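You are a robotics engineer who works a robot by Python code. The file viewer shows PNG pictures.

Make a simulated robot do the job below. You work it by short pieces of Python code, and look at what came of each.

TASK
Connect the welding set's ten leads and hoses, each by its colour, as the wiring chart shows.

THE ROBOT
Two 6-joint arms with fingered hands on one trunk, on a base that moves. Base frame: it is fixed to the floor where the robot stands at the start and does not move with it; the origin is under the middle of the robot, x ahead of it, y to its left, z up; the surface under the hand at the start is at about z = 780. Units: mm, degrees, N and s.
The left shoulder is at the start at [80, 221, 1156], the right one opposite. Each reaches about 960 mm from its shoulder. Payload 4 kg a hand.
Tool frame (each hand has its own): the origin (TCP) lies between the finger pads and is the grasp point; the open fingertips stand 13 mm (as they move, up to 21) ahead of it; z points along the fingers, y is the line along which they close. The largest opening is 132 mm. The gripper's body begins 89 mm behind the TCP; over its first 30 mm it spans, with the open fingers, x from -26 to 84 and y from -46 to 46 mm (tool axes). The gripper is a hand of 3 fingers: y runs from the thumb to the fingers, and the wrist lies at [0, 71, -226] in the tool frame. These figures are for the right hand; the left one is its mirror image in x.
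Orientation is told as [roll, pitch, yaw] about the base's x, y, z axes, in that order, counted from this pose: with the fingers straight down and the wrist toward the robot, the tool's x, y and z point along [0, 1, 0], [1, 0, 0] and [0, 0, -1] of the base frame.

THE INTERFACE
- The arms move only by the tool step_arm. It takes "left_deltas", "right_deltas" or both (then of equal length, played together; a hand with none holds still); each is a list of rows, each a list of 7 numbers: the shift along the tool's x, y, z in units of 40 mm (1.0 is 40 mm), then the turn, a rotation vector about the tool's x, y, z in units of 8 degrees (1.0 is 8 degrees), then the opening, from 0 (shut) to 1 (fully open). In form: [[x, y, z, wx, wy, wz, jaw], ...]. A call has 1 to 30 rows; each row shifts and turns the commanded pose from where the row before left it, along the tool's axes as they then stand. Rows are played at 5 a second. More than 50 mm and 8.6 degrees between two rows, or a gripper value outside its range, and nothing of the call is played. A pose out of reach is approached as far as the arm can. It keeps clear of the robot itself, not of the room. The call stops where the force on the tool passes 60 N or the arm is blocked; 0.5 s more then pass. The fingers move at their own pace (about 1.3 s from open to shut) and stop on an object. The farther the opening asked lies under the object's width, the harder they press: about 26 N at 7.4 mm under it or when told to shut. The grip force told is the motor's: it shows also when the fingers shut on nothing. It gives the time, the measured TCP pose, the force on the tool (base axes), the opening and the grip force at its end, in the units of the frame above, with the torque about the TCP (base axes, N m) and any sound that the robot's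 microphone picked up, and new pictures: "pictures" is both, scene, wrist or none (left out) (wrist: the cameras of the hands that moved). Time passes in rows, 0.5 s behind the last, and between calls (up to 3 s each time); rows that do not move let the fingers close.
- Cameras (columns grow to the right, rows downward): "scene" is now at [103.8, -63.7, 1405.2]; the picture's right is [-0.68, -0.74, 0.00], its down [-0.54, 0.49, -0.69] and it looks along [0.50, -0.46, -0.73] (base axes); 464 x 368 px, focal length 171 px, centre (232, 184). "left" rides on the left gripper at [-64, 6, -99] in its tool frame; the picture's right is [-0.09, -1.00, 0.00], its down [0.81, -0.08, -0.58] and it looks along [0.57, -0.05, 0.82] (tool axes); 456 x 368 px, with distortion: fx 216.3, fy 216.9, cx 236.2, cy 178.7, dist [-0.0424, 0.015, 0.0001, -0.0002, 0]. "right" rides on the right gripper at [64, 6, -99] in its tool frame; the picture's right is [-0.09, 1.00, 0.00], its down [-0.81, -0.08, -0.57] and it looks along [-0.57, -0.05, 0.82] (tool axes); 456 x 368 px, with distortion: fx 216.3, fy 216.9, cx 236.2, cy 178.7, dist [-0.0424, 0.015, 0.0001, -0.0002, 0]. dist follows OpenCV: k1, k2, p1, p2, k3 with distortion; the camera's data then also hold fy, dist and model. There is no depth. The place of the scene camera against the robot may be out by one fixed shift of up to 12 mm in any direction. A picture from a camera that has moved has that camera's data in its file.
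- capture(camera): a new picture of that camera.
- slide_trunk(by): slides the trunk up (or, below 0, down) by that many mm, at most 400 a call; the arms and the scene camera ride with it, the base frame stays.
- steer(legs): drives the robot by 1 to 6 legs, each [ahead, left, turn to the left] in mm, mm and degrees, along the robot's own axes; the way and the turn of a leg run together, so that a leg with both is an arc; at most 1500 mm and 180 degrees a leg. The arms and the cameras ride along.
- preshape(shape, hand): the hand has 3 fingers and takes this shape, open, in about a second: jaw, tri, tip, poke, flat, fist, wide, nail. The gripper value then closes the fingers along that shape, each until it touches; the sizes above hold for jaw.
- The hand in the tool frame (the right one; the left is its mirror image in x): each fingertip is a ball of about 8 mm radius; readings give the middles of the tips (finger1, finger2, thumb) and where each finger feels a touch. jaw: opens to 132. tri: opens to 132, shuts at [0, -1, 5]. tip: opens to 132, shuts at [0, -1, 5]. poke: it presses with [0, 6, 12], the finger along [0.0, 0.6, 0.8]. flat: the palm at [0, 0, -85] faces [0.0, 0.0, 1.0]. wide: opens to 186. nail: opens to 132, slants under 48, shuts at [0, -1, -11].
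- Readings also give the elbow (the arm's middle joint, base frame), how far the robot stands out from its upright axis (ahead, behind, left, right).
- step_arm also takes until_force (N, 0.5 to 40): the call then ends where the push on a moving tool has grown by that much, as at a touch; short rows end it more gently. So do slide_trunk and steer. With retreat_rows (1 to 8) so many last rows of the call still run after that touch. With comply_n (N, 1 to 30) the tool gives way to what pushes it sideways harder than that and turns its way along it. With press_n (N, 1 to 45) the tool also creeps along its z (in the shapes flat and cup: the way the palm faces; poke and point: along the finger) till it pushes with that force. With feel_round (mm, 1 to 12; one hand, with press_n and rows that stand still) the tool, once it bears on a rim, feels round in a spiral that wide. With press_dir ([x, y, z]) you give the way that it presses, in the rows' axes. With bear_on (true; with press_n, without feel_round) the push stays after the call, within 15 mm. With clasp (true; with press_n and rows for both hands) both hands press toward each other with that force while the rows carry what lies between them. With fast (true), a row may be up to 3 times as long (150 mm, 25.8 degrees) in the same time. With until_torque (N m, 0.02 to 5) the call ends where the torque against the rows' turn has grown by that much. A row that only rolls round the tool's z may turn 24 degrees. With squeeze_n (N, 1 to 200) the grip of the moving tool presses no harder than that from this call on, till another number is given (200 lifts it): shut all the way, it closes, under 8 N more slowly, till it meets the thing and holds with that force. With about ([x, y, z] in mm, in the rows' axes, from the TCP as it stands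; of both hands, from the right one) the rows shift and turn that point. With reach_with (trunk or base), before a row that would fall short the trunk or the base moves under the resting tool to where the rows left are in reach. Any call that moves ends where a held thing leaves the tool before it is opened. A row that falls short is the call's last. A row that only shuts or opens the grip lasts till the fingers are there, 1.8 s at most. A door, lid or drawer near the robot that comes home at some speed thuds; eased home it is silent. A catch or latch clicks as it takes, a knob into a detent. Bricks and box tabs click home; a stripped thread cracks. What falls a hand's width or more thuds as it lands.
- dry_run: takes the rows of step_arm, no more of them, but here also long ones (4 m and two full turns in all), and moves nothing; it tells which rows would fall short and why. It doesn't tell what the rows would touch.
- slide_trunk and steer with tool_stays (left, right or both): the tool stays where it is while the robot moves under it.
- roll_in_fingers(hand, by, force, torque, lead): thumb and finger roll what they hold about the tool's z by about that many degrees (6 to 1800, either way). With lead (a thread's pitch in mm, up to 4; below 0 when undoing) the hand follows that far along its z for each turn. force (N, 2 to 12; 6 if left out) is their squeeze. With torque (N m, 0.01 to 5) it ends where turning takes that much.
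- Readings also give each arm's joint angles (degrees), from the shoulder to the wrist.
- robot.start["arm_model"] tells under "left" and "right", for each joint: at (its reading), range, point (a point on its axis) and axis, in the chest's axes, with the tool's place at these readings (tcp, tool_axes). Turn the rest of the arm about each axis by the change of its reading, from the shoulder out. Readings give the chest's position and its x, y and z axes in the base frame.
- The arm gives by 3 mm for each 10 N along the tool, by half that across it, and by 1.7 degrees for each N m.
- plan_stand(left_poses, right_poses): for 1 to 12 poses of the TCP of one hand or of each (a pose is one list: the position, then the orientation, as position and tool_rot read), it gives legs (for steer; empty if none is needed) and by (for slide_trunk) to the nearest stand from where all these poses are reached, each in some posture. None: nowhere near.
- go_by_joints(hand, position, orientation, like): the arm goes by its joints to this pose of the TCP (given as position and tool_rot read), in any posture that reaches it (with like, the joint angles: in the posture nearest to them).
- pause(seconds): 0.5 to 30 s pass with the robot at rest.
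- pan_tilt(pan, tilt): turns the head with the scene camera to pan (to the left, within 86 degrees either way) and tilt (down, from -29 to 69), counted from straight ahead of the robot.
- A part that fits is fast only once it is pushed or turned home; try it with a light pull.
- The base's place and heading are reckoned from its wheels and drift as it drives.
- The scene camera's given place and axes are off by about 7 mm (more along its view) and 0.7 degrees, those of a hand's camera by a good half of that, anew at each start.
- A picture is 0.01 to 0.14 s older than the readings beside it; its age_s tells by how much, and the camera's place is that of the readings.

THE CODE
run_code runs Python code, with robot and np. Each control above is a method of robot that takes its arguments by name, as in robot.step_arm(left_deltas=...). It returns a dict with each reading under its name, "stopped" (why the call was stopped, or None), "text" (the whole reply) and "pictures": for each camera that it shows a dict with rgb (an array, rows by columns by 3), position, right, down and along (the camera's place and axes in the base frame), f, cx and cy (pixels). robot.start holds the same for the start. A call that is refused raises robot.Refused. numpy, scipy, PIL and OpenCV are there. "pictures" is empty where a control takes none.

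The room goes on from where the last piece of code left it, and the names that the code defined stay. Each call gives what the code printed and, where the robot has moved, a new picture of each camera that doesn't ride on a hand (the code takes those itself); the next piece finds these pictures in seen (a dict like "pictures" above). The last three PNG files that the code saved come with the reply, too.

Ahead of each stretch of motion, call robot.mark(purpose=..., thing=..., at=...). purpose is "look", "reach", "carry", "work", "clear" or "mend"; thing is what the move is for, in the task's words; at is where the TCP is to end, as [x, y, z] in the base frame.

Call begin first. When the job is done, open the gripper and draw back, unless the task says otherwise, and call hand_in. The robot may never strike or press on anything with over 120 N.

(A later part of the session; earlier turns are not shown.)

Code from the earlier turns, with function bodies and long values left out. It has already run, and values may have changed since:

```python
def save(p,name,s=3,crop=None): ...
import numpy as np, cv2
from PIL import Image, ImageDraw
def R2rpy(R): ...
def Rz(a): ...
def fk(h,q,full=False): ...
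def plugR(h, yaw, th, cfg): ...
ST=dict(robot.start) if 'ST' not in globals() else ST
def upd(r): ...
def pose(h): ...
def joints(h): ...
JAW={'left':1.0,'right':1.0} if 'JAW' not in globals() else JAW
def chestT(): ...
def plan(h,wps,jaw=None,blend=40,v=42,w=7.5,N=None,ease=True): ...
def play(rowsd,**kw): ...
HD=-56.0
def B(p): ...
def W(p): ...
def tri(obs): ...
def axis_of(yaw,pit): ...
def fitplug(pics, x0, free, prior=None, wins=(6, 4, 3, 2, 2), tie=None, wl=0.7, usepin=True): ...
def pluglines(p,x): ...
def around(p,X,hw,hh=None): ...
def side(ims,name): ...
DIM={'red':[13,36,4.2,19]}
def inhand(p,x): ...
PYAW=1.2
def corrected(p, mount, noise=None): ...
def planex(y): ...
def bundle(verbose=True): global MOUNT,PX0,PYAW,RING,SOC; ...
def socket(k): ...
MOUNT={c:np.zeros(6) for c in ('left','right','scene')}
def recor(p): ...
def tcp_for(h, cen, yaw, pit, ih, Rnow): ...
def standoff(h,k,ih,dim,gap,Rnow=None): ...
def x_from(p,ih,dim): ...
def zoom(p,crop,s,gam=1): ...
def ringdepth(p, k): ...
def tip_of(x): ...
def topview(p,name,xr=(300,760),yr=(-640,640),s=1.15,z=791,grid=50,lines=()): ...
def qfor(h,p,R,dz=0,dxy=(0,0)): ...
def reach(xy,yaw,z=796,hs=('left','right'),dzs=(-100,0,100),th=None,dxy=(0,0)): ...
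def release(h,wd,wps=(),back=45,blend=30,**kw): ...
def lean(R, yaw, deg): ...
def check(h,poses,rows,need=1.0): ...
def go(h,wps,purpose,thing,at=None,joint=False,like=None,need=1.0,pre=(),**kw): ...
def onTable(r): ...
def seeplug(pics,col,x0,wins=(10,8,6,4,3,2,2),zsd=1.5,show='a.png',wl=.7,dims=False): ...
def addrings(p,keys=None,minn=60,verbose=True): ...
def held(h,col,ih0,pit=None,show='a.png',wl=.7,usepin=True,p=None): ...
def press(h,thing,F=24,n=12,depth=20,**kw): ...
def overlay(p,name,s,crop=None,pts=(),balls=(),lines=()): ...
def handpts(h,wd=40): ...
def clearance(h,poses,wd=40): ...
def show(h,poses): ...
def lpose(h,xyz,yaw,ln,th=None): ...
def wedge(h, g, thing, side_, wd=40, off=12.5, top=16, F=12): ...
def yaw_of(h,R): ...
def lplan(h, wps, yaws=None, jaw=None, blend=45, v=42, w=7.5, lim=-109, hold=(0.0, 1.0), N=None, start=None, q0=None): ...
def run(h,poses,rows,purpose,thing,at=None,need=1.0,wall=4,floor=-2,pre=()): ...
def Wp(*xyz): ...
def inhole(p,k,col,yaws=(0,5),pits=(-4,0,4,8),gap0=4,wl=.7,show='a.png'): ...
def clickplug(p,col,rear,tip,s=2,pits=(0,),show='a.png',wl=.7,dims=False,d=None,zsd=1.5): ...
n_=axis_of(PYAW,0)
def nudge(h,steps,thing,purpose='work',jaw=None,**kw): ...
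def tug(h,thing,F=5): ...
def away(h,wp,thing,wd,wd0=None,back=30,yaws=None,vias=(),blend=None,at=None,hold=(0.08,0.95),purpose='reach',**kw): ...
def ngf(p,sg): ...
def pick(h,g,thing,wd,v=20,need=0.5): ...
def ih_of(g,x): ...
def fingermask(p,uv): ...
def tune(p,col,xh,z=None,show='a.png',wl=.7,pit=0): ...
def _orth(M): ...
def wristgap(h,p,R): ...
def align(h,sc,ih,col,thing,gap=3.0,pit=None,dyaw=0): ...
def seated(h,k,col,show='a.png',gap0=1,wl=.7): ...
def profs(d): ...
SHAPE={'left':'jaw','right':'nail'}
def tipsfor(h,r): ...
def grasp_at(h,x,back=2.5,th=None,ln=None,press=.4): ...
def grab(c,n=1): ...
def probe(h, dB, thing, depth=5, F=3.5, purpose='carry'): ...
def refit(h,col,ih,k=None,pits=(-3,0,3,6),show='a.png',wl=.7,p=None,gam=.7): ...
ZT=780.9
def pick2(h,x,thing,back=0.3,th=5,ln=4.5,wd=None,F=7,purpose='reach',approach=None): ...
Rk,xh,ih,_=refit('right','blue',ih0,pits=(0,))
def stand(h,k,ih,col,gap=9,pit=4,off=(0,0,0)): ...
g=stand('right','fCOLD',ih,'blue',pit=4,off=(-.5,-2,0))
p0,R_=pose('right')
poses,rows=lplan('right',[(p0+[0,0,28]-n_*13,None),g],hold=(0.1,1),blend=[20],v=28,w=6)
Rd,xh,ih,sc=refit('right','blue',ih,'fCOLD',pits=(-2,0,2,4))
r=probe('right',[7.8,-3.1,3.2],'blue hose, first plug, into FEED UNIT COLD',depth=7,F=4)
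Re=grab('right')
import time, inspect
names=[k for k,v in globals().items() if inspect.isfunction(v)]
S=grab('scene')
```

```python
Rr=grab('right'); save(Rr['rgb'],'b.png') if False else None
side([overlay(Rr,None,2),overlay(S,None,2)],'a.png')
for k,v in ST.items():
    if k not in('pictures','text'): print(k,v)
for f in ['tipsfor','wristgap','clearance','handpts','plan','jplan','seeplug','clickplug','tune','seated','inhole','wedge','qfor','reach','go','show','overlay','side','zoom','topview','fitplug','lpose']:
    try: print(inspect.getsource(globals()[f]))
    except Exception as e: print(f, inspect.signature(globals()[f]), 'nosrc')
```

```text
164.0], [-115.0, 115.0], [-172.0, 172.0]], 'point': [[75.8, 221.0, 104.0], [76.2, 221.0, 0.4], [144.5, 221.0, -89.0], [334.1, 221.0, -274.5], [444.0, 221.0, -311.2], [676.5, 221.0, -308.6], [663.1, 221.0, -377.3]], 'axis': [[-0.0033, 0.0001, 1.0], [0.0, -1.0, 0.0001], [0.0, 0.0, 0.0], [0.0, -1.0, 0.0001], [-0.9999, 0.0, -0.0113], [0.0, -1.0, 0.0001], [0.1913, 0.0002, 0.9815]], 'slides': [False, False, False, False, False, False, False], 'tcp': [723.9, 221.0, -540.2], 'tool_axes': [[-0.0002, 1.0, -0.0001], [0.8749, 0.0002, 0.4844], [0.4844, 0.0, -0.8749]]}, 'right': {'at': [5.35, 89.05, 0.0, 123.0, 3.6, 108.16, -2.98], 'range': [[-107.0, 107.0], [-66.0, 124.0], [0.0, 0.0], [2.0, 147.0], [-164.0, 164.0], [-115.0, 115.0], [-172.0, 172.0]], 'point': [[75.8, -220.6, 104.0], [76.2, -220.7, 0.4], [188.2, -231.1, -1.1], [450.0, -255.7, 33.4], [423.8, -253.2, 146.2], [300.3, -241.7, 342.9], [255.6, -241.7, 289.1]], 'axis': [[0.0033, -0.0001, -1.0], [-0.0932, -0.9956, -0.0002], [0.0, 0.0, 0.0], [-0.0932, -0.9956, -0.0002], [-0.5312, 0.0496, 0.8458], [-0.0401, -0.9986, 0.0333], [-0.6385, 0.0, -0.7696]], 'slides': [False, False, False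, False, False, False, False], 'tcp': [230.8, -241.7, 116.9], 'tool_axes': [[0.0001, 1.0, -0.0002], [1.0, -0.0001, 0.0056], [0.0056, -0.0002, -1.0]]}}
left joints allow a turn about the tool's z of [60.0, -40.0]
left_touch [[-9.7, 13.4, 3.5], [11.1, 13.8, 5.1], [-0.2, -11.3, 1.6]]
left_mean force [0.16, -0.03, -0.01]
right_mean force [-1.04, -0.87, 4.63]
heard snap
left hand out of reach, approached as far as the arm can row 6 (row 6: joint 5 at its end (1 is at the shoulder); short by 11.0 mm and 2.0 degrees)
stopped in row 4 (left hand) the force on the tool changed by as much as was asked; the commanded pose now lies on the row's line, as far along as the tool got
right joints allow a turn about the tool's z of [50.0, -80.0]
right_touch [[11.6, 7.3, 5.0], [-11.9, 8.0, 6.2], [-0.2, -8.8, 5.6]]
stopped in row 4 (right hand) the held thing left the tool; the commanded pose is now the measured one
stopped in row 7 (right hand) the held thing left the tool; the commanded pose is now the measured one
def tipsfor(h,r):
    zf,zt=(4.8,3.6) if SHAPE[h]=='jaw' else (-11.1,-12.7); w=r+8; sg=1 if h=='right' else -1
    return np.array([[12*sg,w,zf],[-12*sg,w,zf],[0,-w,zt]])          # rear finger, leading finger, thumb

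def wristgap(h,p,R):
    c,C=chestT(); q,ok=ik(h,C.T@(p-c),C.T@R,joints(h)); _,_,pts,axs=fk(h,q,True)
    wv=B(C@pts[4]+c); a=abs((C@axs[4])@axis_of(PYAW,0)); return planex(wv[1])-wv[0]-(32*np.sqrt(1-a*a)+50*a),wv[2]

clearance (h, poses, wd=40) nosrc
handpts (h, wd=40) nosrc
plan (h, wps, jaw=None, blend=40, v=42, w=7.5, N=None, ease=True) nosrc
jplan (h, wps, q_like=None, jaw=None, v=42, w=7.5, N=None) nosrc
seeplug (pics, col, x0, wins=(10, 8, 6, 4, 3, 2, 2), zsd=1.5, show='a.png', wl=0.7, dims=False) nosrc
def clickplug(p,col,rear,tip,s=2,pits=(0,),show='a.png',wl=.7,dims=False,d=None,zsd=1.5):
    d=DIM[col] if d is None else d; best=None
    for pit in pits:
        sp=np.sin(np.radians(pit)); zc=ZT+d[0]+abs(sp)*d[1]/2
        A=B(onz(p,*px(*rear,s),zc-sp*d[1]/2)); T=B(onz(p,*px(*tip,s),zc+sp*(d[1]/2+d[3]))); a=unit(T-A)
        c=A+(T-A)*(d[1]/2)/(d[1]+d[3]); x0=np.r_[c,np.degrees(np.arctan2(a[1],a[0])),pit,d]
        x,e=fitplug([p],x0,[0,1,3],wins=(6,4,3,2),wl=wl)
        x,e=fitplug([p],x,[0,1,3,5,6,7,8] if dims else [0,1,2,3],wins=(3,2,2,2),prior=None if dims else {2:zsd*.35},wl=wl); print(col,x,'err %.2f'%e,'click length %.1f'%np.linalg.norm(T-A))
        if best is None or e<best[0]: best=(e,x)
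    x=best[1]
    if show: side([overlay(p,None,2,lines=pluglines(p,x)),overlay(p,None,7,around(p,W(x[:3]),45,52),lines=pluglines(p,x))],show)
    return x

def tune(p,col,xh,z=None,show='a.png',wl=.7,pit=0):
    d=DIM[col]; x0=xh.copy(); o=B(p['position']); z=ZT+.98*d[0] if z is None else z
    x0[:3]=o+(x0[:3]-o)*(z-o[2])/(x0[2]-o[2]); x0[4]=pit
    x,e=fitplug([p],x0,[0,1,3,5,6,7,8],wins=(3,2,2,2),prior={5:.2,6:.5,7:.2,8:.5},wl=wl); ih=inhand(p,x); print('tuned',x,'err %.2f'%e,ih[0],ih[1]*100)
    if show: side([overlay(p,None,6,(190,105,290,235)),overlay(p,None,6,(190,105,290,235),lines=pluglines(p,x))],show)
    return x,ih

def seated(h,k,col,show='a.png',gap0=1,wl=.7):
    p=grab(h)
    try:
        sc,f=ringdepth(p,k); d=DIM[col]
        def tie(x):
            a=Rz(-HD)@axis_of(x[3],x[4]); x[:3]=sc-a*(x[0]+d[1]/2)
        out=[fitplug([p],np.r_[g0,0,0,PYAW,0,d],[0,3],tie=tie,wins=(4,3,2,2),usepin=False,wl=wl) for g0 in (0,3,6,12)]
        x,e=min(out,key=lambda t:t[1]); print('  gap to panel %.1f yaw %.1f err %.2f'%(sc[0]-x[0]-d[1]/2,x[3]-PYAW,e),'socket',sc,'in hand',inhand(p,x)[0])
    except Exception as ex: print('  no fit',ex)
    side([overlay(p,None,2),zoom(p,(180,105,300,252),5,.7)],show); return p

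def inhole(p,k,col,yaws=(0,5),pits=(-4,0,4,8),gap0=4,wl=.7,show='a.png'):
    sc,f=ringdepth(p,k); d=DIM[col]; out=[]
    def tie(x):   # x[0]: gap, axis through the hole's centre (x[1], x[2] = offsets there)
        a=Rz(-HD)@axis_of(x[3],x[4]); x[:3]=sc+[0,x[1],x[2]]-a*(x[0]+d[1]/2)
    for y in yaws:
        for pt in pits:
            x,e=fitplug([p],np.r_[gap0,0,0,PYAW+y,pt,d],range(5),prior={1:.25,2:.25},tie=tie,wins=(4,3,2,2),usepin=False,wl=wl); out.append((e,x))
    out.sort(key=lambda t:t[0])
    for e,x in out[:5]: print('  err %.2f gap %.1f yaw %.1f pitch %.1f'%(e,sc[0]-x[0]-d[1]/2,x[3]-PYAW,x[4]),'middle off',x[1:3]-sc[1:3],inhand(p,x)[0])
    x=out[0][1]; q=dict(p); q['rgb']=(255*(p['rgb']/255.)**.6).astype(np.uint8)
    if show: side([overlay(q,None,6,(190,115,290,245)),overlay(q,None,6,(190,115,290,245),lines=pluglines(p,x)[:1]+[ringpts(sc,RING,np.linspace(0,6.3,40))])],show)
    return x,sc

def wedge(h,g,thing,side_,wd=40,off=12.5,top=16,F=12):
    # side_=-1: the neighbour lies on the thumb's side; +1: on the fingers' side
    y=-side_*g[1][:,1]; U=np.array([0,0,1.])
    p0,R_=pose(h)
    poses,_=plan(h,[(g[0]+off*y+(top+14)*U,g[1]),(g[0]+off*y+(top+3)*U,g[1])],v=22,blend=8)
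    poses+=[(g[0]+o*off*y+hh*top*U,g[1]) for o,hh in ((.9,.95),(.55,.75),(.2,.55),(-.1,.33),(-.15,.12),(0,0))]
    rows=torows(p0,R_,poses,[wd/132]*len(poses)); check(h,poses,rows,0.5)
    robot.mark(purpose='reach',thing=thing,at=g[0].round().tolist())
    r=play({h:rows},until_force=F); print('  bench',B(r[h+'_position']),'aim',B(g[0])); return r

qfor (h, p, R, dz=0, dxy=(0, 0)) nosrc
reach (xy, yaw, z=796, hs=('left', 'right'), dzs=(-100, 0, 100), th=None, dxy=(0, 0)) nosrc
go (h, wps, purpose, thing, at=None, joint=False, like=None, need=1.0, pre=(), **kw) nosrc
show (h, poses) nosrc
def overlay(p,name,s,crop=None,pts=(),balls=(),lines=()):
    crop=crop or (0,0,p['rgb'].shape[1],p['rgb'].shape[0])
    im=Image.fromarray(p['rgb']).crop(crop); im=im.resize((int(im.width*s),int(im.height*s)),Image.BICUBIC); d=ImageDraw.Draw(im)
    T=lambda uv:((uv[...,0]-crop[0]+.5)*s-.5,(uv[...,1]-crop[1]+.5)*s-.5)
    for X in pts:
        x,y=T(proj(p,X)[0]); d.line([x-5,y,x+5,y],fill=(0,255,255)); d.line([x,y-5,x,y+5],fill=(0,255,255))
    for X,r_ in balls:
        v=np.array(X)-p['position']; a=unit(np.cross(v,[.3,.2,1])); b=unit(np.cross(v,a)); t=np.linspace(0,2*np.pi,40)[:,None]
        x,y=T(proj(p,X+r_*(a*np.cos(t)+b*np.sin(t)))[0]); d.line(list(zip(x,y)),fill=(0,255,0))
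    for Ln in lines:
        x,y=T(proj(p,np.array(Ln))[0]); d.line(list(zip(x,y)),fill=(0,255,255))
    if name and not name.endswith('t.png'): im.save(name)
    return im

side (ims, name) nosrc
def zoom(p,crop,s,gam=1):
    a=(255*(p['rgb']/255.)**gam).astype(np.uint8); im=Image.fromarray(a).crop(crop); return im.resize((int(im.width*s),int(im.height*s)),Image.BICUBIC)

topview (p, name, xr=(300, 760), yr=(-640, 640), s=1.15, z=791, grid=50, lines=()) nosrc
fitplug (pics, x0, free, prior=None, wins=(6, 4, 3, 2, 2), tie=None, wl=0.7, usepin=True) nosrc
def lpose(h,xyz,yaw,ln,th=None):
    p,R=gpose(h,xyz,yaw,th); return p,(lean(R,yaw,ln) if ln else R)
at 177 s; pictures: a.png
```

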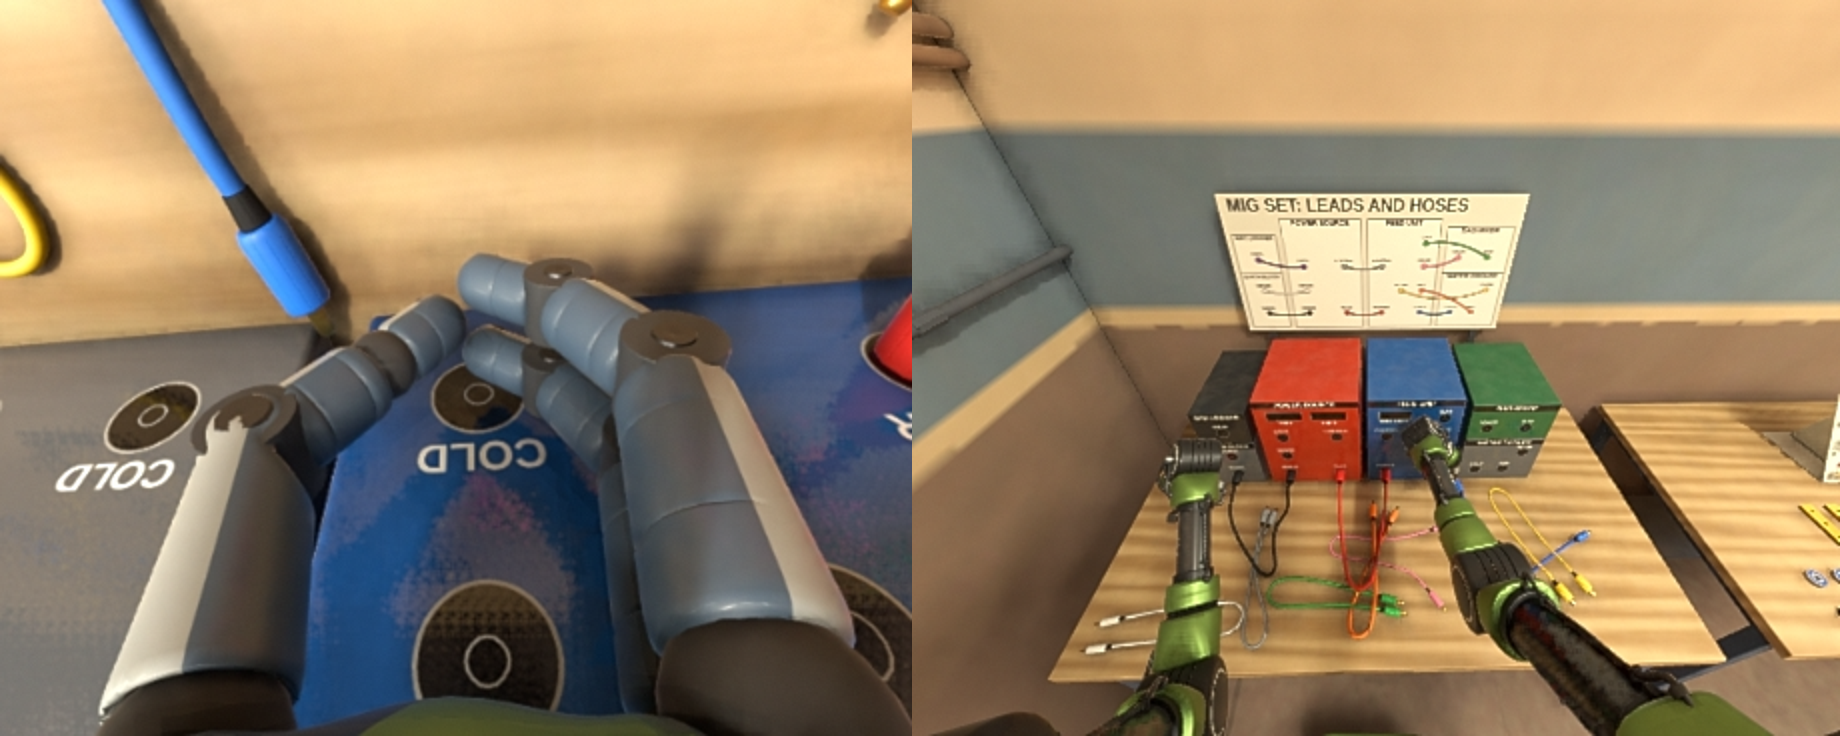

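```python
import re
for k,v in list(globals().items()):
    if isinstance(v,dict) and 'text' in v and k not in('ST',):
        print('==',k,v.get('time'),{kk:v[kk] for kk in v if re.search('touch|fingertips|opening|grip',kk) and kk.startswith('right')})
    elif isinstance(v,dict) and 'rgb' in v: print('pic',k,v.get('cam'),B(v['tcp']) if 'tcp' in v and v['tcp'] is not None else None)
    elif isinstance(v,list) and len(v)>20: print('list',k,len(v),type(v[0]))
print(r['text'])
print(robot.start['text'][:3000])
```

```text
== r 176.7 {'right_gripper_width': 0.2, 'right_fingertips': [[12.7, 7.1, 4.0], [-11.7, 5.5, 5.5], [-0.3, -9.6, 4.9]]}
pic p right [ 684.4 -170.2  817.7]
pic s None None
pic q right [ 598.6 -539.7  899.8]
pic S1 scene None
pic L1 left [499.2 384.2 951.3]
pic L2 left [612.2 396.5 865.4]
pic L3 left [610.7 398.6 797.1]
pic L4 left [610.5 398.8 796.7]
pic L5 left [647.3 -19.9 835.8]
pic S2 scene None
pic L6 left [671.2 -25.6 833.4]
pic L7 left [687.7 -22.4 833.4]
pic L8 left [693.6 -24.8 833.6]
pic L9 left [691.5 -23.  834. ]
pic S3 scene None
pic La left [357.  -78.2 860.4]
pic S4 scene None
pic Lb left [380.  -56.9 800.2]
pic Lc left [380.9 -55.7 803.1]
pic Ld left [655.4 244.7 839.2]
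pic Le left [664.4 248.7 836.2]
pic S5 scene None
pic S6 scene None
pic Lf left [665.9 245.3 848.9]
pic Lg left [674.1 244.6 847.6]
pic S7 scene None
pic S8 scene None
pic Lh left [675.3 244.1 845.9]
pic Li left [679.  246.7 838.4]
pic Lj left [687.4 248.  836.4]
pic Lk left [684.6 247.2 831.5]
pic S9 scene None
pic Ra right [ 598.6 -539.7  899.8]
pic Rb right [ 594.8 -539.8  847.1]
pic Rc right [ 602.  -537.3  796.5]
pic Rd right [ 677.2 -167.1  830. ]
pic raw right [ 602.  -537.3  796.5]
pic Re right [ 689.4 -170.4  834.9]
pic Rf right [ 682.7 -168.5  819.1]
pic Rg right [ 681.1 -168.6  835.7]
pic Rh right [ 681.7 -168.6  836.1]
pic S10 scene None
pic Ri right [ 678.7 -247.1  824.2]
pic Rj right [ 687.5 -228.7  796.5]
pic Rk right [ 686.8 -245.9  794.8]
pic Rl right [ 673.3 -211.6  825.1]
list names 116 <class 'str'>
pic S scene None
pic Rr right [ 689.9 -170.8  835.8]
time: 176.7
left_position: [826.5, -160.5, 936.2]
left_tool_rot: [13.6, -0.2, -145.8]
left_ft_force: [0.0, -0.4, -0.4]
left_moment: [0.04, -0.02, 0.0]
left_gripper_width: 33.2
left_finger_force: 0.0
left_shape: jaw
left_fingertips: [[-12.0, 24.4, 4.5], [11.5, 24.9, 4.5], [0.6, -25.5, 3.9]]
left_joint angles: [14.1, 11.4, 0.0, 103.1, -35.3, -90.3, -107.0]
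left_elbow: [490.8, 62.1, 1051.8]
right_position: [422.4, -587.8, 833.8]
right_tool_rot: [-8.5, -0.2, 36.9]
right_ft_force: [0.1, -0.4, 0.4]
right_moment: [0.04, 0.01, 0.0]
right_gripper_width: 0.2
right_finger_force: 7.0
right_shape: jaw
right_fingertips: [[12.7, 7.1, 4.0], [-11.7, 5.5, 5.5], [-0.3, -9.6, 4.9]]
right_joint angles: [-11.3, 33.9, 0.0, 52.5, -40.7, -86.3, -75.4]
right_elbow: [213.0, -281.6, 1120.1]
right joints allow a turn about the tool's z of: [50.0, -80.0]
trunk travel left (down, up): [-662.0, 178.0]
robot x, y, heading: [178.0, 78.2, -56.0]
stands out: [709.0, 290.0, 465.0, 304.0]
chest position: [182.5, 75.8, 1409.3]
chest axes: [[0.5625, -0.8268, -0.0029], [0.8268, 0.5625, -0.0005], [0.0021, -0.0021, 1.0]]
head pan, tilt: [0.1, 38.0]
stopped in row 7 (right hand): the held thing left the tool; the commanded pose is now the measured one
time: 0.0
left_position: [728.3, 220.1, 612.0]
left_tool_rot: [0.0, -28.6, 0.0]
left_ft_force: [0.7, 0.6, 0.3]
left_moment: [-0.04, 0.0, -0.04]
left_gripper_width: 131.9
left_finger_force: 0.1
left_shape: jaw
left_fingertips: [[-12.5, 74.1, 5.4], [13.8, 74.4, 5.0], [-0.2, -74.6, 3.9]]
left_joint angles: [0.0, 37.2, 0.0, 53.2, 0.0, -101.7, 0.0]
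left_elbow: [335.7, 220.5, 883.5]
right_position: [239.0, -242.4, 1271.6]
right_tool_rot: [0.0, 0.1, -0.1]
right_ft_force: [-0.8, 0.0, -0.4]
right_moment: [0.02, 0.01, -0.01]
right_gripper_width: 131.6
right_finger_force: 0.1
right_shape: jaw
right_fingertips: [[11.9, 74.0, 5.1], [-12.6, 73.8, 4.6], [-0.2, -74.6, 4.2]]
right_joint angles: [5.3, 89.1, 0.0, 123.0, 3.6, 108.2, -3.0]
right_elbow: [452.8, -256.1, 1186.1]
trunk travel left (down, up): [-409.0, 431.0]
robot x, y, heading: [-2.1, -0.4, 0.3]
stands out: [807.0, 290.0, 292.0, 310.0]
chest position: [3.3, -0.8, 1156.9]
chest axes: [[1.0, 0.0, -0.0033], [0.0, 1.0, 0.0001], [0.0033, -0.0001, 1.0]]
head pan, tilt: [-42.5, 46.5]
at 177 s; pictures: none, as the robot has not moved
```

```python
ims=[]
for k in ['Rc','Rd','Rf','Rg','Rh','Ri','Rj','Rk','Rl','p']:
    im=zoom(globals()[k],(175,100,305,235),3,.8); ImageDraw.Draw(im).text((5,5),k,fill=(255,0,0)); ims.append(im)
w,h_=ims[0].size; M=Image.new('RGB',(w*5,h_*2))
for i,im in enumerate(ims): M.paste(im,((i%5)*w,(i//5)*h_))
M.save('a.png')
```

```text
at 177 s; pictures: a.png
```

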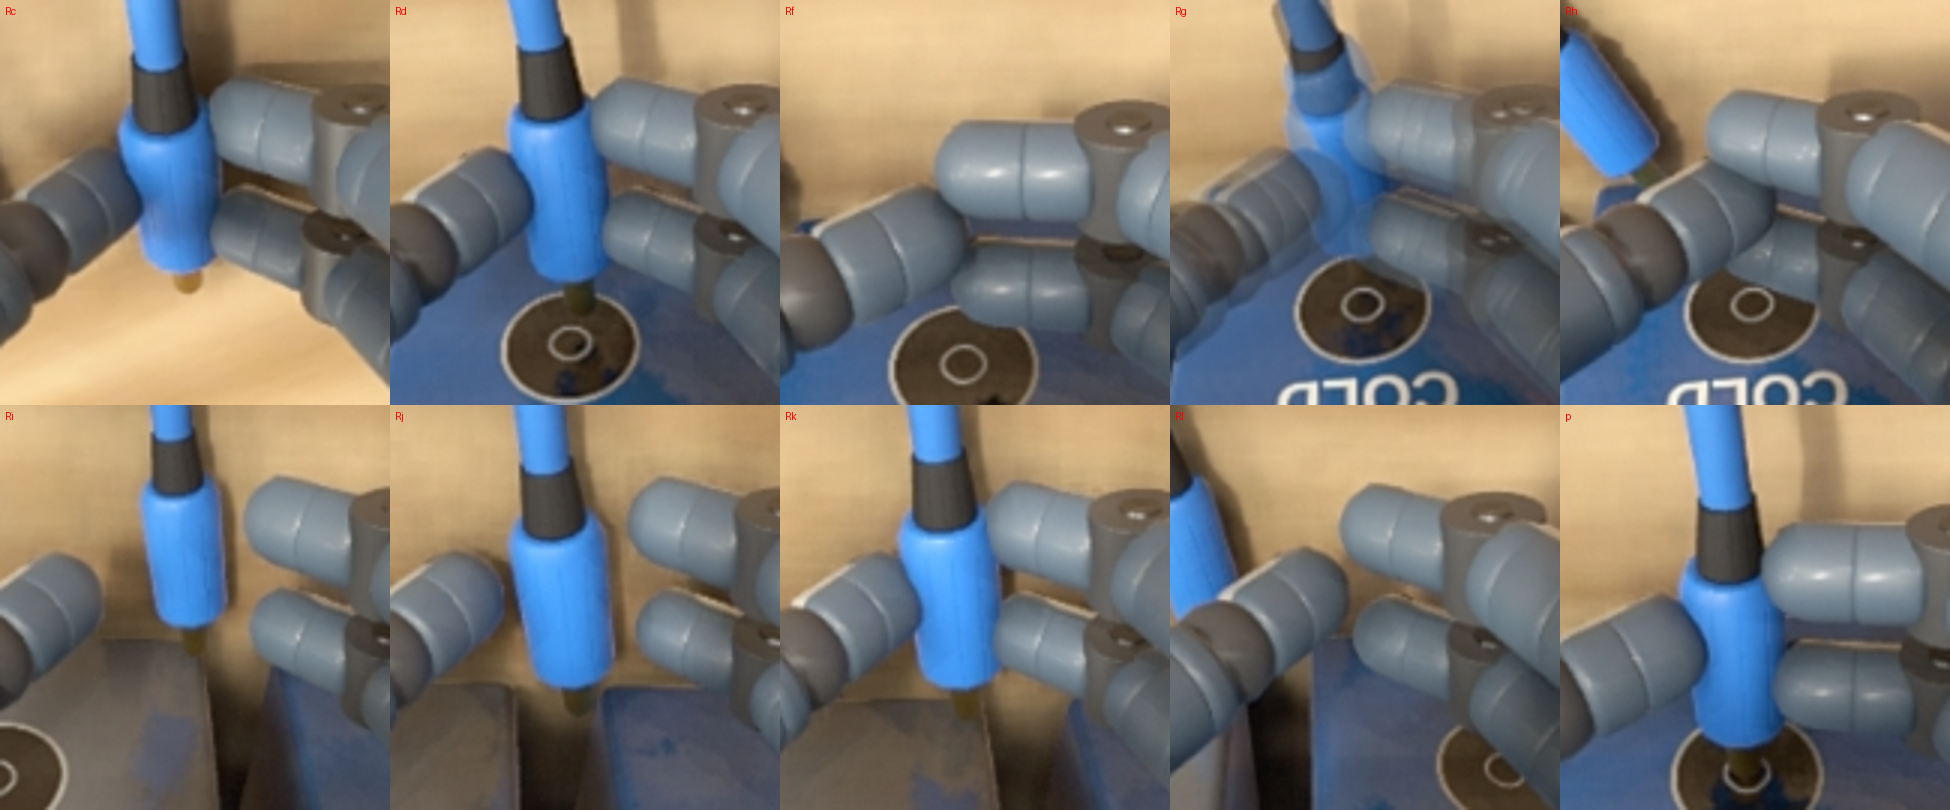

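```python
print(Rk.keys()); print(MOUNT)
def ballsof(p,T): return [(p['tcp']+p['R']@np.array(t),8) for t in T]
ims=[]
for P,T in ((Rk,[[12,15.6,4.8],[-12,15.6,4.8],[0,-15.6,2.5]]),(Rd,[[12,15,4.8],[-12,15,4.8],[0,-15,2.5]])):
    if 'tips' in P and P['tips'] is not None: T=P['tips']; print(T)
    x0=x_from(P,(np.array([0,0,5.]),P['R'].T@axis_of(np.degrees(np.arctan2(*(Rz(-HD)@-P['R'][:,0])[[1,0]])),0)),DIM['blue'])
    xx,e=fitplug([P],x0,range(4),wins=(6,4,3,2,2)); print(xx,e,inhand(P,xx))
    q=dict(P); q['rgb']=(255*(P['rgb']/255.)**.7).astype(np.uint8)
    ims+=[overlay(q,None,6,(195,110,275,225)),overlay(q,None,6,(195,110,275,225),balls=ballsof(P,T),lines=pluglines(P,xx))]
side(ims,'a.png')
```

```text
dict_keys(['position', 'right', 'down', 'along', 'f', 'cx', 'cy', 'fy', 'dist', 'model', 'age_s', 'rgb', 'cam', 'tcp', 'R', 'tips', 'raw', 'lab'])
{'left': array([-1.3, -0.5,  4. ,  0.2,  0.1,  0.1]), 'right': array([ 0.5,  1.1, -3. , -0.1, -0.1,  0.1]), 'scene': array([ 0.9,  2.7, -9.5, -0.7, -0. , -0.6])}
[[ 12.2  13.9   4.9]
 [-11.8  12.6   4.1]
 [  0.2 -14.    2.4]]
[ 686.3 -247.1  789.7   10.6    0.     8.9   35.     3.4   15.9] 0.20615300829701957 (array([ 1.2, -1.4,  5. ]), array([-1. , -0. ,  0.1]))
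[[ 12.5  12.5   4.9]
 [-11.8  12.6   4.1]
 [  0.2 -14.    2.4]]
[ 677.4 -168.7  824.     3.1    0.     8.9   35.     3.4   15.9] 0.270290250008523 (array([ 0.7, -1.6,  6. ]), array([-1. ,  0. ,  0.1]))
at 177 s; pictures: a.png
```

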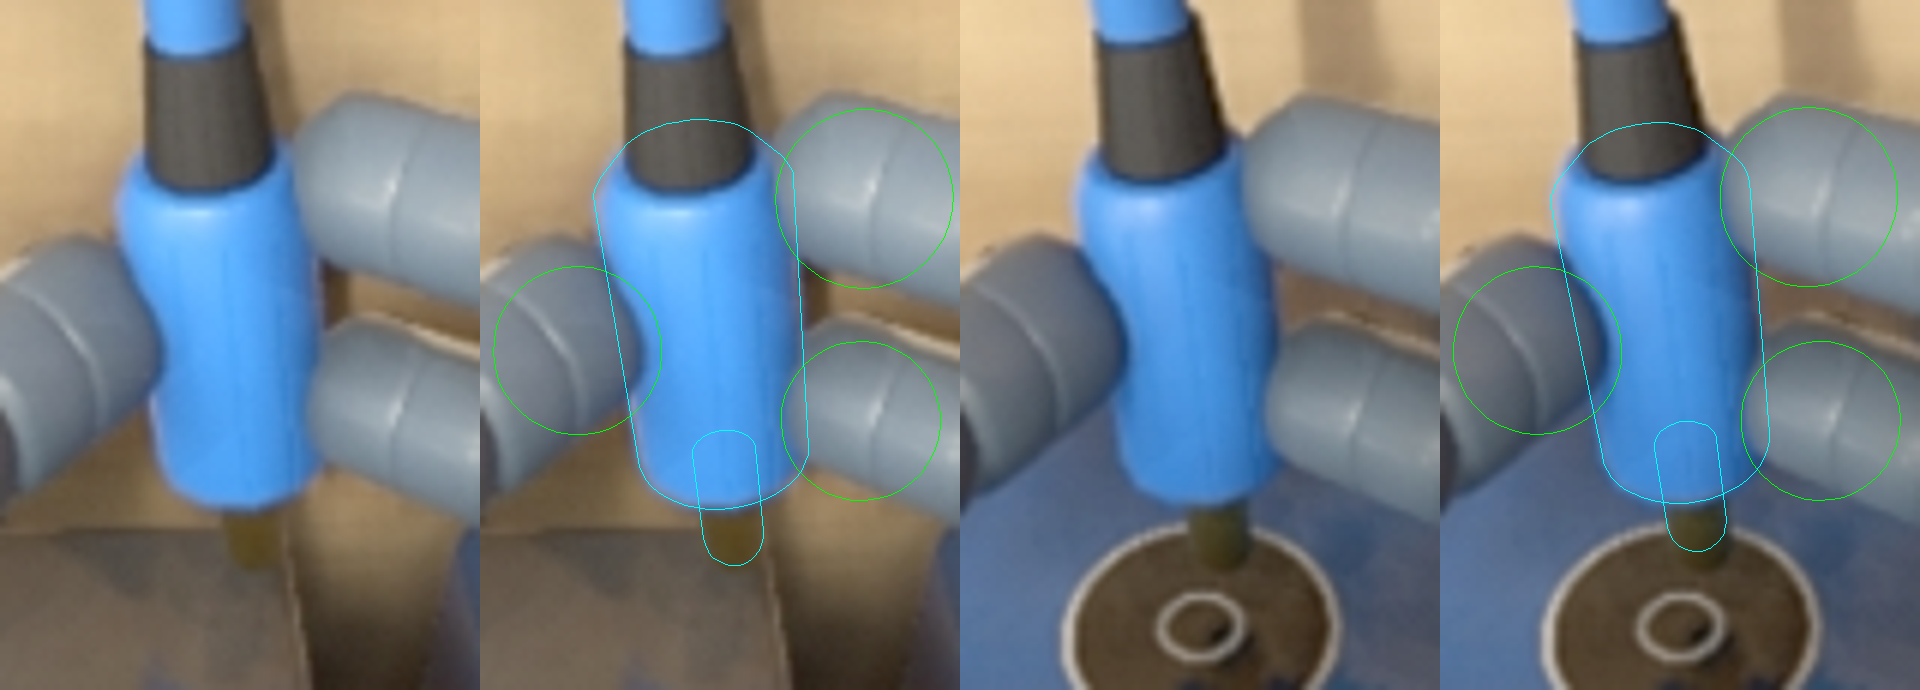

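```python
h='right'
xb=clickplug(Rr,'blue',(257,222),(325,332))
SHAPE_old=dict(SHAPE); SHAPE[h]='nail'
for th in (0,2,3,5):
    g=grasp_at(h,xb,back=0,th=th); T=tipsfor(h,xb[5])
    print(th,B(g[0]),'tip heights',(g[0]+T@g[1].T)[:,2]-ZT,'wrist',wristgap(h,*g),'clear',clearance(h,[g],28),qfor(h,*g))
SHAPE.update(SHAPE_old); print(SHAPE,JAW)
print(handpts(h,28))
```

```text
blue [ 689.9 -237.9  791.4   13.3    0.     8.9   35.     3.4   15.9] err 0.23 click length 50.3
0 [ 689.8 -237.4  779.5] tip heights [10.5 10.5 10.5] wrist (np.float64(-0.15221621262973173), np.float64(1008.2052701243944)) clear [[-13.7  12.  -14.5]] (12.0, array([ -4.,  45.,  22., -41., -67., -83.]))
2 [ 689.7 -237.3  779.5] tip heights [10.3 11.1 10.3] wrist (np.float64(9.339871335080595), np.float64(1008.7995540542341)) clear [[ -6.5  12.  -14.7]] (20.3, array([ -3.,  41.,  30., -39., -68., -85.]))
3 [ 689.7 -237.2  779.5] tip heights [10.1 11.4 10.1] wrist (np.float64(13.833872332884056), np.float64(1009.0147601599758)) clear [[ -2.9  12.  -14.8]] (23.2, array([ -3.,  40.,  33., -38., -68., -86.]))
5 [ 689.7 -237.   779.5] tip heights [ 9.9 12.   9.9] wrist (np.float64(22.41461930344707), np.float64(1009.1595096428696)) clear [[  4.3  12.  -15. ]] (28.0, array([ -3.,  37.,  38., -37., -68., -86.]))
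{'left': 'jaw', 'right': 'jaw'} {'left': 0.25757575757575757, 'right': 0.0}
(array([[  12.,   22.,    5.],
       [ -12.,   22.,    5.],
       [   0.,  -22.,    4.],
       [  14.,   52.,  -25.],
       [ -14.,   52.,  -25.],
       [   0.,  -52.,  -25.],
       [   0.,   30., -100.],
       [   0.,  -30., -100.],
       [   0.,    0., -135.],
       [   0.,   25., -172.],
       [  68.,    6., -105.],
       [  45.,    6., -120.],
       [   0.,   71., -226.]]), array([ 8.,  8.,  8., 13., 13., 13., 28., 28., 32., 40., 24., 18., 58.]))
at 177 s; pictures: a.png
```

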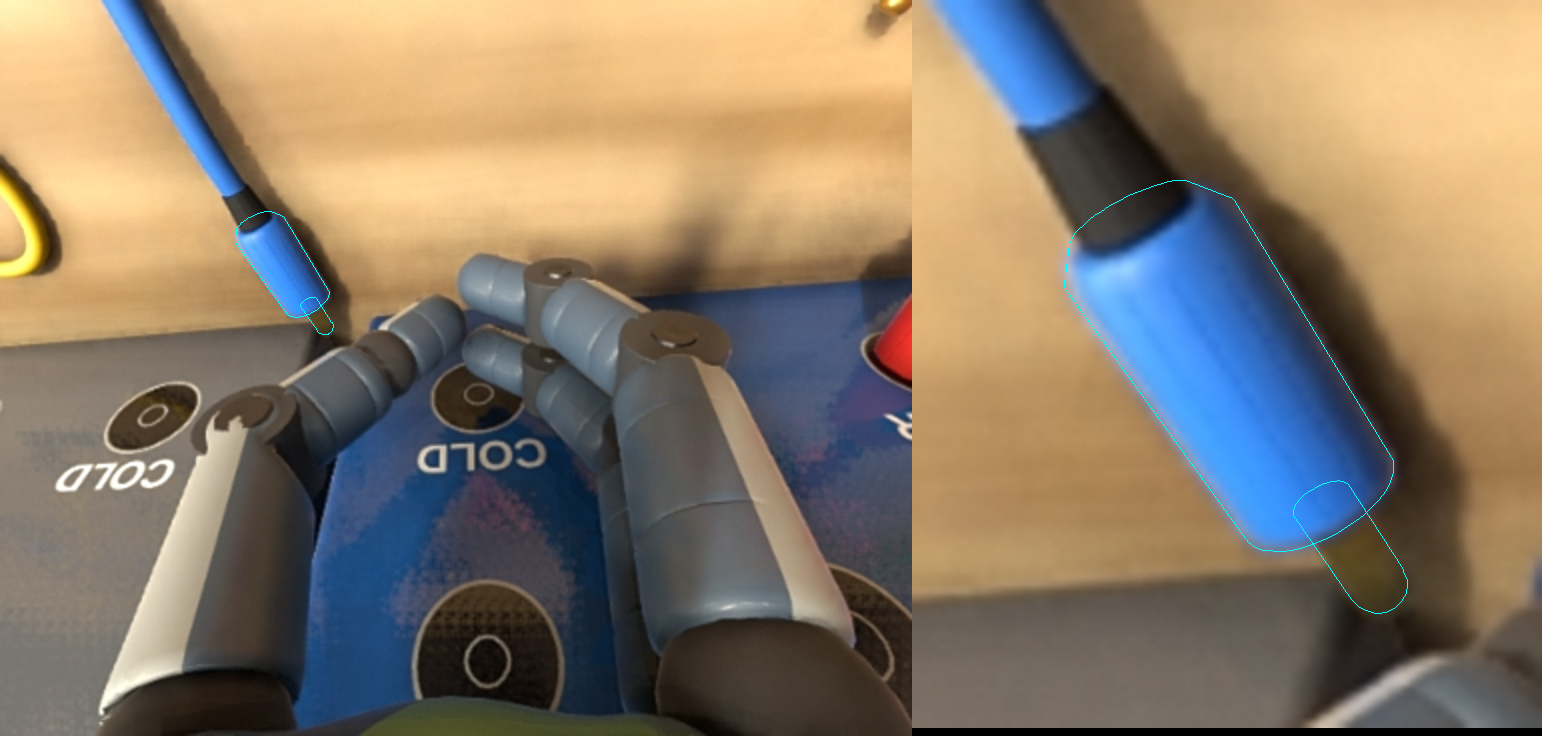

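```python
HIST=[]
_play=play
def play(rowsd,**kw):
    r=_play(rowsd,**kw); HIST.append(({k:v for k,v in r.items() if k not in('pictures',)},kw)); return r
def gripinfo(r,h):
    print('  t %.1f width %.1f tips'%(r['time'],r[h+'_gripper_width']),r[h+'_fingertips'],'touch',r.get(h+'_touch'),'F',(Rz(-HD)@np.array(r[h+'_ft_force'])).round(1),'M',(Rz(-HD)@np.array(r[h+'_moment'])*100).round(0))
xb=clickplug(Rr,'blue',(257,222),(325,332),zsd=.3,show=None)
SHAPE[h]='nail'; g=grasp_at(h,xb,back=0,th=3)
robot.mark(purpose='mend',thing='blue plug',at=g[0].round().tolist())
r=robot.preshape(shape='nail',hand=h); upd(r); JAW[h]=1.0
p0,R0=pose(h); U=np.array([0,0,1.])
poses,rows=plan(h,[(g[0]+34*U-6*n_,g[1]),(g[0]+20*U,g[1])],jaw=28/132,v=22,blend=10)
for rw in rows: rw[6]=28/132
check(h,poses,rows,.5); r=play({h:rows}); gripinfo(r,h)
Rm=grab(h); xb2,e=fitplug([Rm],xb,[0,1,3],wins=(6,4,3,2,2)); print(xb2,e); xb3,e=fitplug([Rm,Rr],xb2,[0,1,2,3],wins=(3,2,2)); print(xb3,e)
side([overlay(Rm,None,2),overlay(Rm,None,6,around(Rm,W(xb2[:3]),50,60),lines=pluglines(Rm,xb2))],'a.png')
```

```text
blue [ 690.9 -238.7  789.9   13.5    0.     8.9   35.     3.4   15.9] err 0.24 click length 50.3
right margin 38.4 end q [ -3.  38.  40. -37. -72. -89.]
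t 179.7 stopped: stopped in row 7 (right hand): the arm was blocked (hand on something outside); the commanded pose is now the measured one {}
  right [353.2, -579.3, 804.8] [5.2, -5.0, 10.1] F [0.3, -0.6, 0.2] M [0.01, 0.02, -0.04] w 22.1 g 22.8 q [ -3.   42.4  32.7 -28.7 -95.9 -62.6]
  >> right joints allow a turn about the tool's z of: [10.0, -100.0]
  >> the right wrist leant on something, up to 21 N
  >> stops so far: 1
  >> stopped in row 7 (right hand): the arm was blocked (hand on something outside); the commanded pose is now the measured one
  t 179.7 width 22.1 tips [[12.5, 14.6, -14.5], [-12.7, 14.6, -15.2], [0.3, -12.7, -18.7]] touch None F [ 0.7 -0.1  0.2] M [-1.  2. -4.]
[ 691.3 -236.7  789.9   12.6    0.     8.9   35.     3.4   15.9] 0.17535967888960097
[ 688.6 -236.7  793.5   13.3    0.     8.9   35.     3.4   15.9] 0.3350900021618863
at 180 s; pictures: scene, a.png
```

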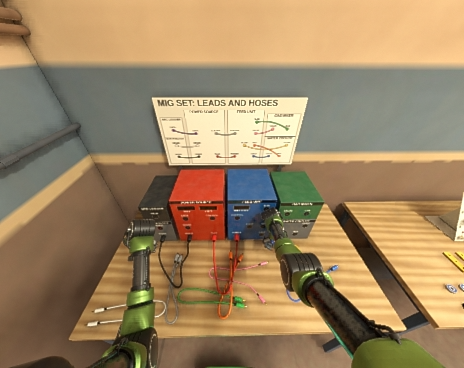

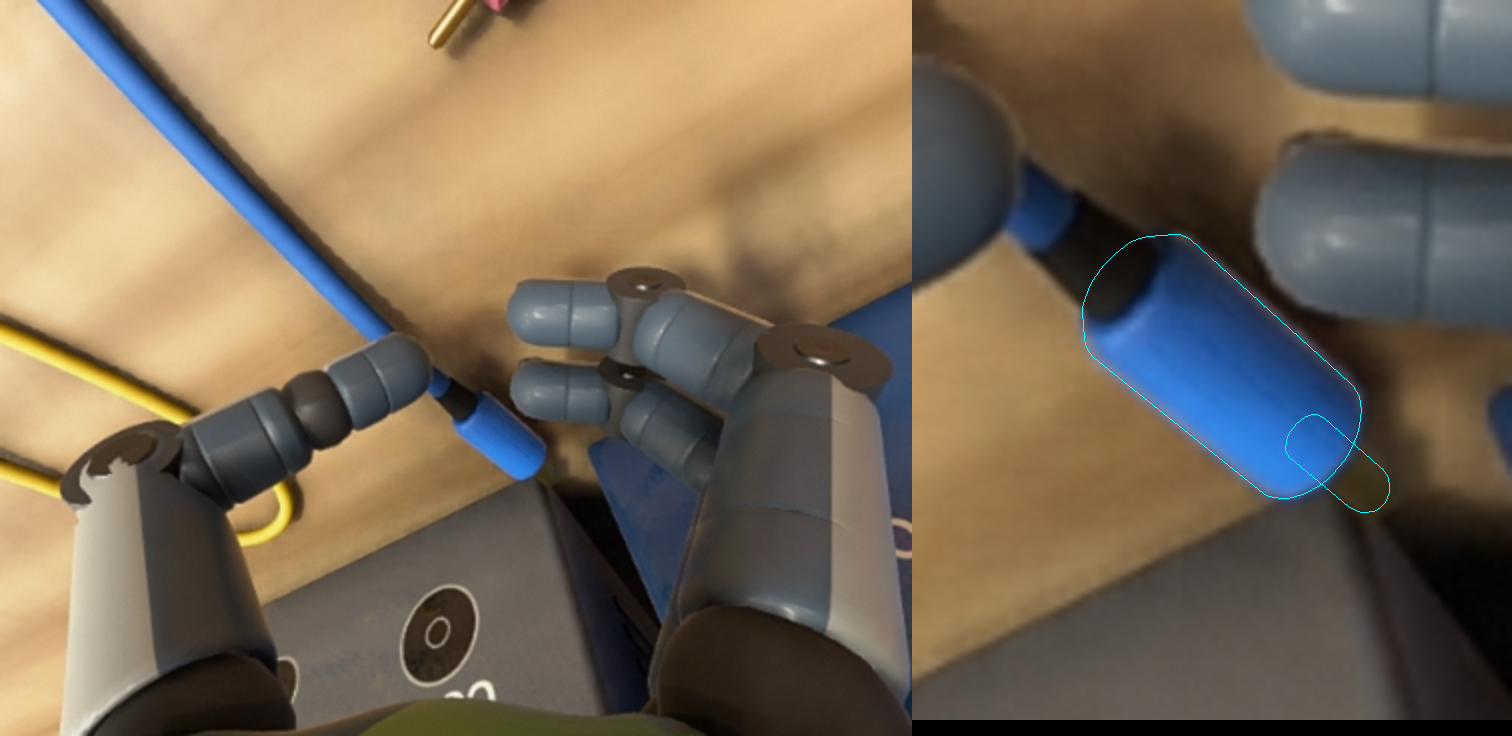

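```python
print(r['text']); print(np.round(rows,2))
c,C=chestT()
def armpts(h,q):
    _,_,pts,axs=fk(h,np.array(q,float),True); return np.array([B(C@p_+c) for p_ in pts]),np.array([Rz(-HD)@C@a for a in axs])
for q in ([-11.3,33.9,52.5,-40.7,-86.3,-75.4],[-3,38,40,-37,-72,-89],joints(h)):
    P,A=armpts(h,q); print(q,'\n',P[3:].round(0),'\n',A[3:].round(2))
print(B(pose(h)[0]),B(p0),R2rpy(R0),R2rpy(g[1]))
for p_,R_ in poses: print(B(p_).round(0),np.round(R2rpy(R_),1),wristgap(h,p_,R_))
S=grab('scene'); side([zoom(S,(225,165,335,290),7)],'a.png')
```

```text
time: 179.7
left_position: [824.2, -160.6, 935.6]
left_tool_rot: [13.7, -0.1, -145.8]
left_ft_force: [-0.1, -0.1, 0.3]
left_moment: [0.03, 0.0, 0.0]
left_gripper_width: 33.2
left_finger_force: 0.0
left_shape: jaw
left_fingertips: [[-12.0, 24.4, 4.5], [11.5, 24.9, 4.5], [0.6, -25.5, 3.9]]
left_joint angles: [14.1, 11.5, 0.0, 102.8, -35.3, -90.3, -107.0]
left_elbow: [490.0, 60.4, 1054.8]
right_position: [353.2, -579.3, 804.8]
right_tool_rot: [5.2, -5.0, 10.1]
right_ft_force: [0.3, -0.6, 0.2]
right_moment: [0.01, 0.02, -0.04]
right_gripper_width: 22.1
right_finger_force: 22.8
right_shape: nail
right_fingertips: [[12.5, 14.6, -14.5], [-12.7, 14.6, -15.2], [0.3, -12.7, -18.7]]
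right_joint angles: [-3.0, 42.4, 0.0, 32.7, -28.7, -95.9, -62.6]
right_elbow: [213.0, -335.7, 1158.6]
right joints allow a turn about the tool's z of: [10.0, -100.0]
the right wrist leant on something, up to 21 N
trunk travel left (down, up): [-663.0, 177.0]
robot x, y, heading: [177.9, 78.3, -56.0]
stands out: [736.0, 290.0, 465.0, 304.0]
chest position: [180.0, 78.4, 1409.4]
chest axes: [[0.5622, -0.827, -0.0004], [0.827, 0.5622, -0.0003], [0.0005, -0.0001, 1.0]]
head pan, tilt: [0.1, 38.0]
stops so far: 1
stopped in row 7 (right hand): the arm was blocked (hand on something outside); the commanded pose is now the measured one
[[ 0.1 -0.1  0.  -0.1  0.2  0.4  0.2]
 [ 0.3 -0.3  0.1 -0.1  0.3  0.7  0.2]
 [ 0.2 -0.3  0.1 -0.1  0.3  0.7  0.2]
 [ 0.2 -0.3  0.1 -0.1  0.3  0.7  0.2]
 [ 0.1 -0.2  0.1 -0.1  0.3  0.7  0.2]
 [-0.  -0.2  0.2 -0.   0.1  0.1  0.2]
 [-0.1 -0.   0.1  0.   0.   0.   0.2]]
[-11.3, 33.9, 52.5, -40.7, -86.3, -75.4] 
 [[ 419. -149. 1076.]
 [ 647. -103. 1062.]
 [ 657. -148. 1009.]] 
 [[ 1.   0.2 -0.1]
 [ 0.2 -0.7  0.7]
 [ 0.1 -0.6 -0.8]]
[-3, 38, 40, -37, -72, -89] 
 [[ 438. -199. 1079.]
 [ 666. -186. 1031.]
 [ 678. -225.  975.]] 
 [[ 1.   0.1 -0.2]
 [ 0.2 -0.8  0.6]
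 [ 0.2 -0.6 -0.8]]
[ -3.   42.4  32.7 -28.7 -95.9 -62.6] 
 [[ 455. -198. 1095.]
 [ 680. -185. 1036.]
 [ 659. -220.  979.]] 
 [[ 1.   0.1 -0.2]
 [ 0.2 -0.9  0.5]
 [-0.3 -0.5 -0.8]]
[ 643.9 -222.6  805.3] [ 688.8 -169.8  833.8] [0. 0. 0.] [ 6.5  0.4 10.8]
[ 688. -178.  831.] [-6.7 -0.5 33.9] (np.float64(88.35472141873458), np.float64(1045.5803207564218))
[ 687. -192.  827.] [-3.5 -0.8 28.3] (np.float64(73.96024789796303), np.float64(1045.9568297615788))
[ 687. -207.  822.] [-0.3 -0.7 22.7] (np.float64(58.66233111961788), np.float64(1045.510961424252))
[ 686. -221.  817.] [ 2.9 -0.4 17.2] (np.float64(42.604146682968576), np.float64(1044.1760196957089))
[ 685. -232.  814.] [ 6.   0.3 11.6] (np.float64(25.310109998741844), np.float64(1043.04654499423))
[ 688. -238.  804.] [ 6.5  0.4 10.8] (np.float64(18.60285550283846), np.float64(1033.5124179360262))
[ 691. -238.  798.] [ 6.5  0.4 10.8] (np.float64(14.947322153391497), np.float64(1027.4897358902197))
at 180 s; pictures: a.png
```

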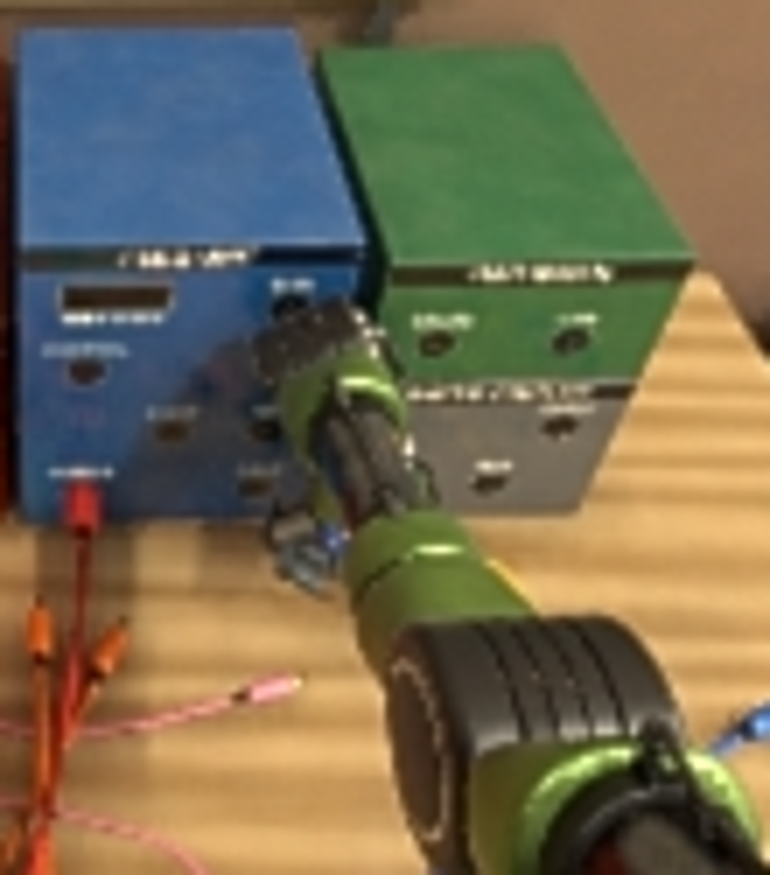

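```python
R0=np.array([[0,1,0],[1,0,0],[0,0,-1.]])
import types,dis
def gnames(code):
    s={i.argval for i in dis.get_instructions(code) if i.opname in('LOAD_GLOBAL','LOAD_NAME')}
    for c_ in code.co_consts:
        if isinstance(c_,types.CodeType): s|=gnames(c_)
    return s
used={}
for k_,v_ in list(globals().items()):
    if inspect.isfunction(v_) and v_.__globals__ is globals():
        for n in gnames(v_.__code__):
            if n in globals() and not callable(globals()[n]) and not inspect.ismodule(globals()[n]): used.setdefault(n,[]).append(k_)
for n,v_ in used.items(): print(n,str(globals()[n])[:70].replace('\n',' '),v_[:6])
print(R2rpy(pose(h)[1]),R2rpy(g[1]), pose(h)[1].round(2))
```

```text
R0 [[ 0.  1.  0.]  [ 1.  0.  0.]  [ 0.  0. -1.]] ['rpy2R', 'R2rpy']
JI [0, 1, 3, 4, 5, 6] ['fk', 'margin', 'joints', 'brief']
AM {'left': {'at': [0.0, 37.21, 0.0, 53.24, 0.0, -101.67, 0.01], 'range': ['fk', 'margin']
ST {'stopped': 'stopped in row 7 (right hand): the arm was blocked (hand  ['upd', 'pose', 'joints', 'chestT', 'tug', 'away']
JAW {'left': 0.25757575757575757, 'right': 0.21212121212121213} ['jaw_now', 'plan', 'jplan', 'lplan', 'nudge', '_play']
robot <__main__.Robot object at 0x7f40069b4980> ['brief', 'cap', 'check', 'go', 'pick', 'align']
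HIST [({'stopped': 'stopped in row 7 (right hand): the arm was blocked (han ['play']
O [178.   78.2   0. ] ['B', 'W', 'topview', 'clearance']
HD -56.0 ['B', 'W', 'gpose', 'axis_of', 'grasp_pose', 'tcp_for']
TH 11 ['gpose', 'grasp_pose', 'tcp_for', 'grasp_at']
_t [0.  0.1 0.3 0.4 0.5 0.7 0.8 0.9 1.  1.2 1.3 1.4 1.6 1.7 1.8 2.  2.1 2 ['rings']
CH (2.5, 3) ['profs']
PYAW 2.137412772190693 ['ringpts', 'planex', 'bundle', 'standoff', 'release', 'align']
PX0 713.4796285706075 ['planex', 'bundle']
MOUNT {'left': array([-1.3, -0.5,  4. ,  0.2,  0.1,  0.1]), 'right': array([ ['bundle', 'recor', '_grab']
RING 15.566173627774889 ['bundle', 'ringdepth', 'addrings', 'refit', 'inhole']
SAMEZ [('pMINUS', 'pPLUS'), ('pPLUS', 'fPOWER'), ('fPOWER', 'fCOLD'), ('pDAT ['bundle']
ROBS [({'position': array([ 710.7,  -37.7, 1004.1]), 'right': array([ 0.8,  ['bundle', 'addrings']
MR0 [ 0.5  1.1 -3.  -0.1 -0.1  0.1] ['bundle']
SOC {'logDATA': array([ 396.7, 1001. ]), 'eSENSE': array([396.7, 906. ]),  ['bundle', 'socket', 'addrings']
socS {'logDATA': (151.71428571428572, 208.57142857142856), 'eSENSE': (157.0 ['bundle']
S1 {'position': array([ 256.1,  -33.7, 1617.6]), 'right': array([-0.8, -0 ['bundle']
ZT 780.9 ['onTable', 'seeplug', 'grasp_at', 'clearance', 'clickplug', 'tune']
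DIM {'red': [12.6, 34.5, 4.1, 19.2], 'black': [12.6, 34.5, 4.1, 19.2], 'bl ['seeplug', 'held', 'align', 'seated', 'refit', 'inhole']
CMP 0.52 ['tug', 'away']
Ra {'position': array([  62.6, -632.2,  983. ]), 'right': array([1., 0.,  ['cost']
k p ['cost']
ay [-0.1 -0.1 -0.  ... -0.1 -0.1 -0.1] ['cost']
b (array([[ 0. ,  0. ,  0. , ...,  0.1,  0.1,  0.1],        [-0. , -0. , ['cost']
ax [-0.4 -0.4 -0.5 ... -0.1 -0.2 -0.3] ['cost']
Xw [[ 140.9 -692.1  888.3]  [ 140.5 -692.2  888.2]  [ 140.1 -692.3  888.1 ['cost']
SHAPE {'left': 'jaw', 'right': 'nail'} ['tipsfor']
NOMP {'left': array([-64.3,   6.2, -99.1]), 'right': array([ 64.3,   6.2, - ['_grab']
NOMR {'left': array([[-0.1,  0.8,  0.6],        [-1. , -0.1, -0.1],         ['_grab']
C [[ 0.6  0.8  0. ]  [-0.8  0.6 -0. ]  [-0.  -0.   1. ]] ['armpts']
c [ 180.    78.4 1409.4] ['armpts']
[ 13.8   4.2 -25.7] [-3.  -3.8 47.5] [[ 0.4  0.9  0. ]
 [ 0.9 -0.4  0.2]
 [ 0.2 -0.1 -1. ]]
at 180 s; pictures: none, as the robot has not moved
```

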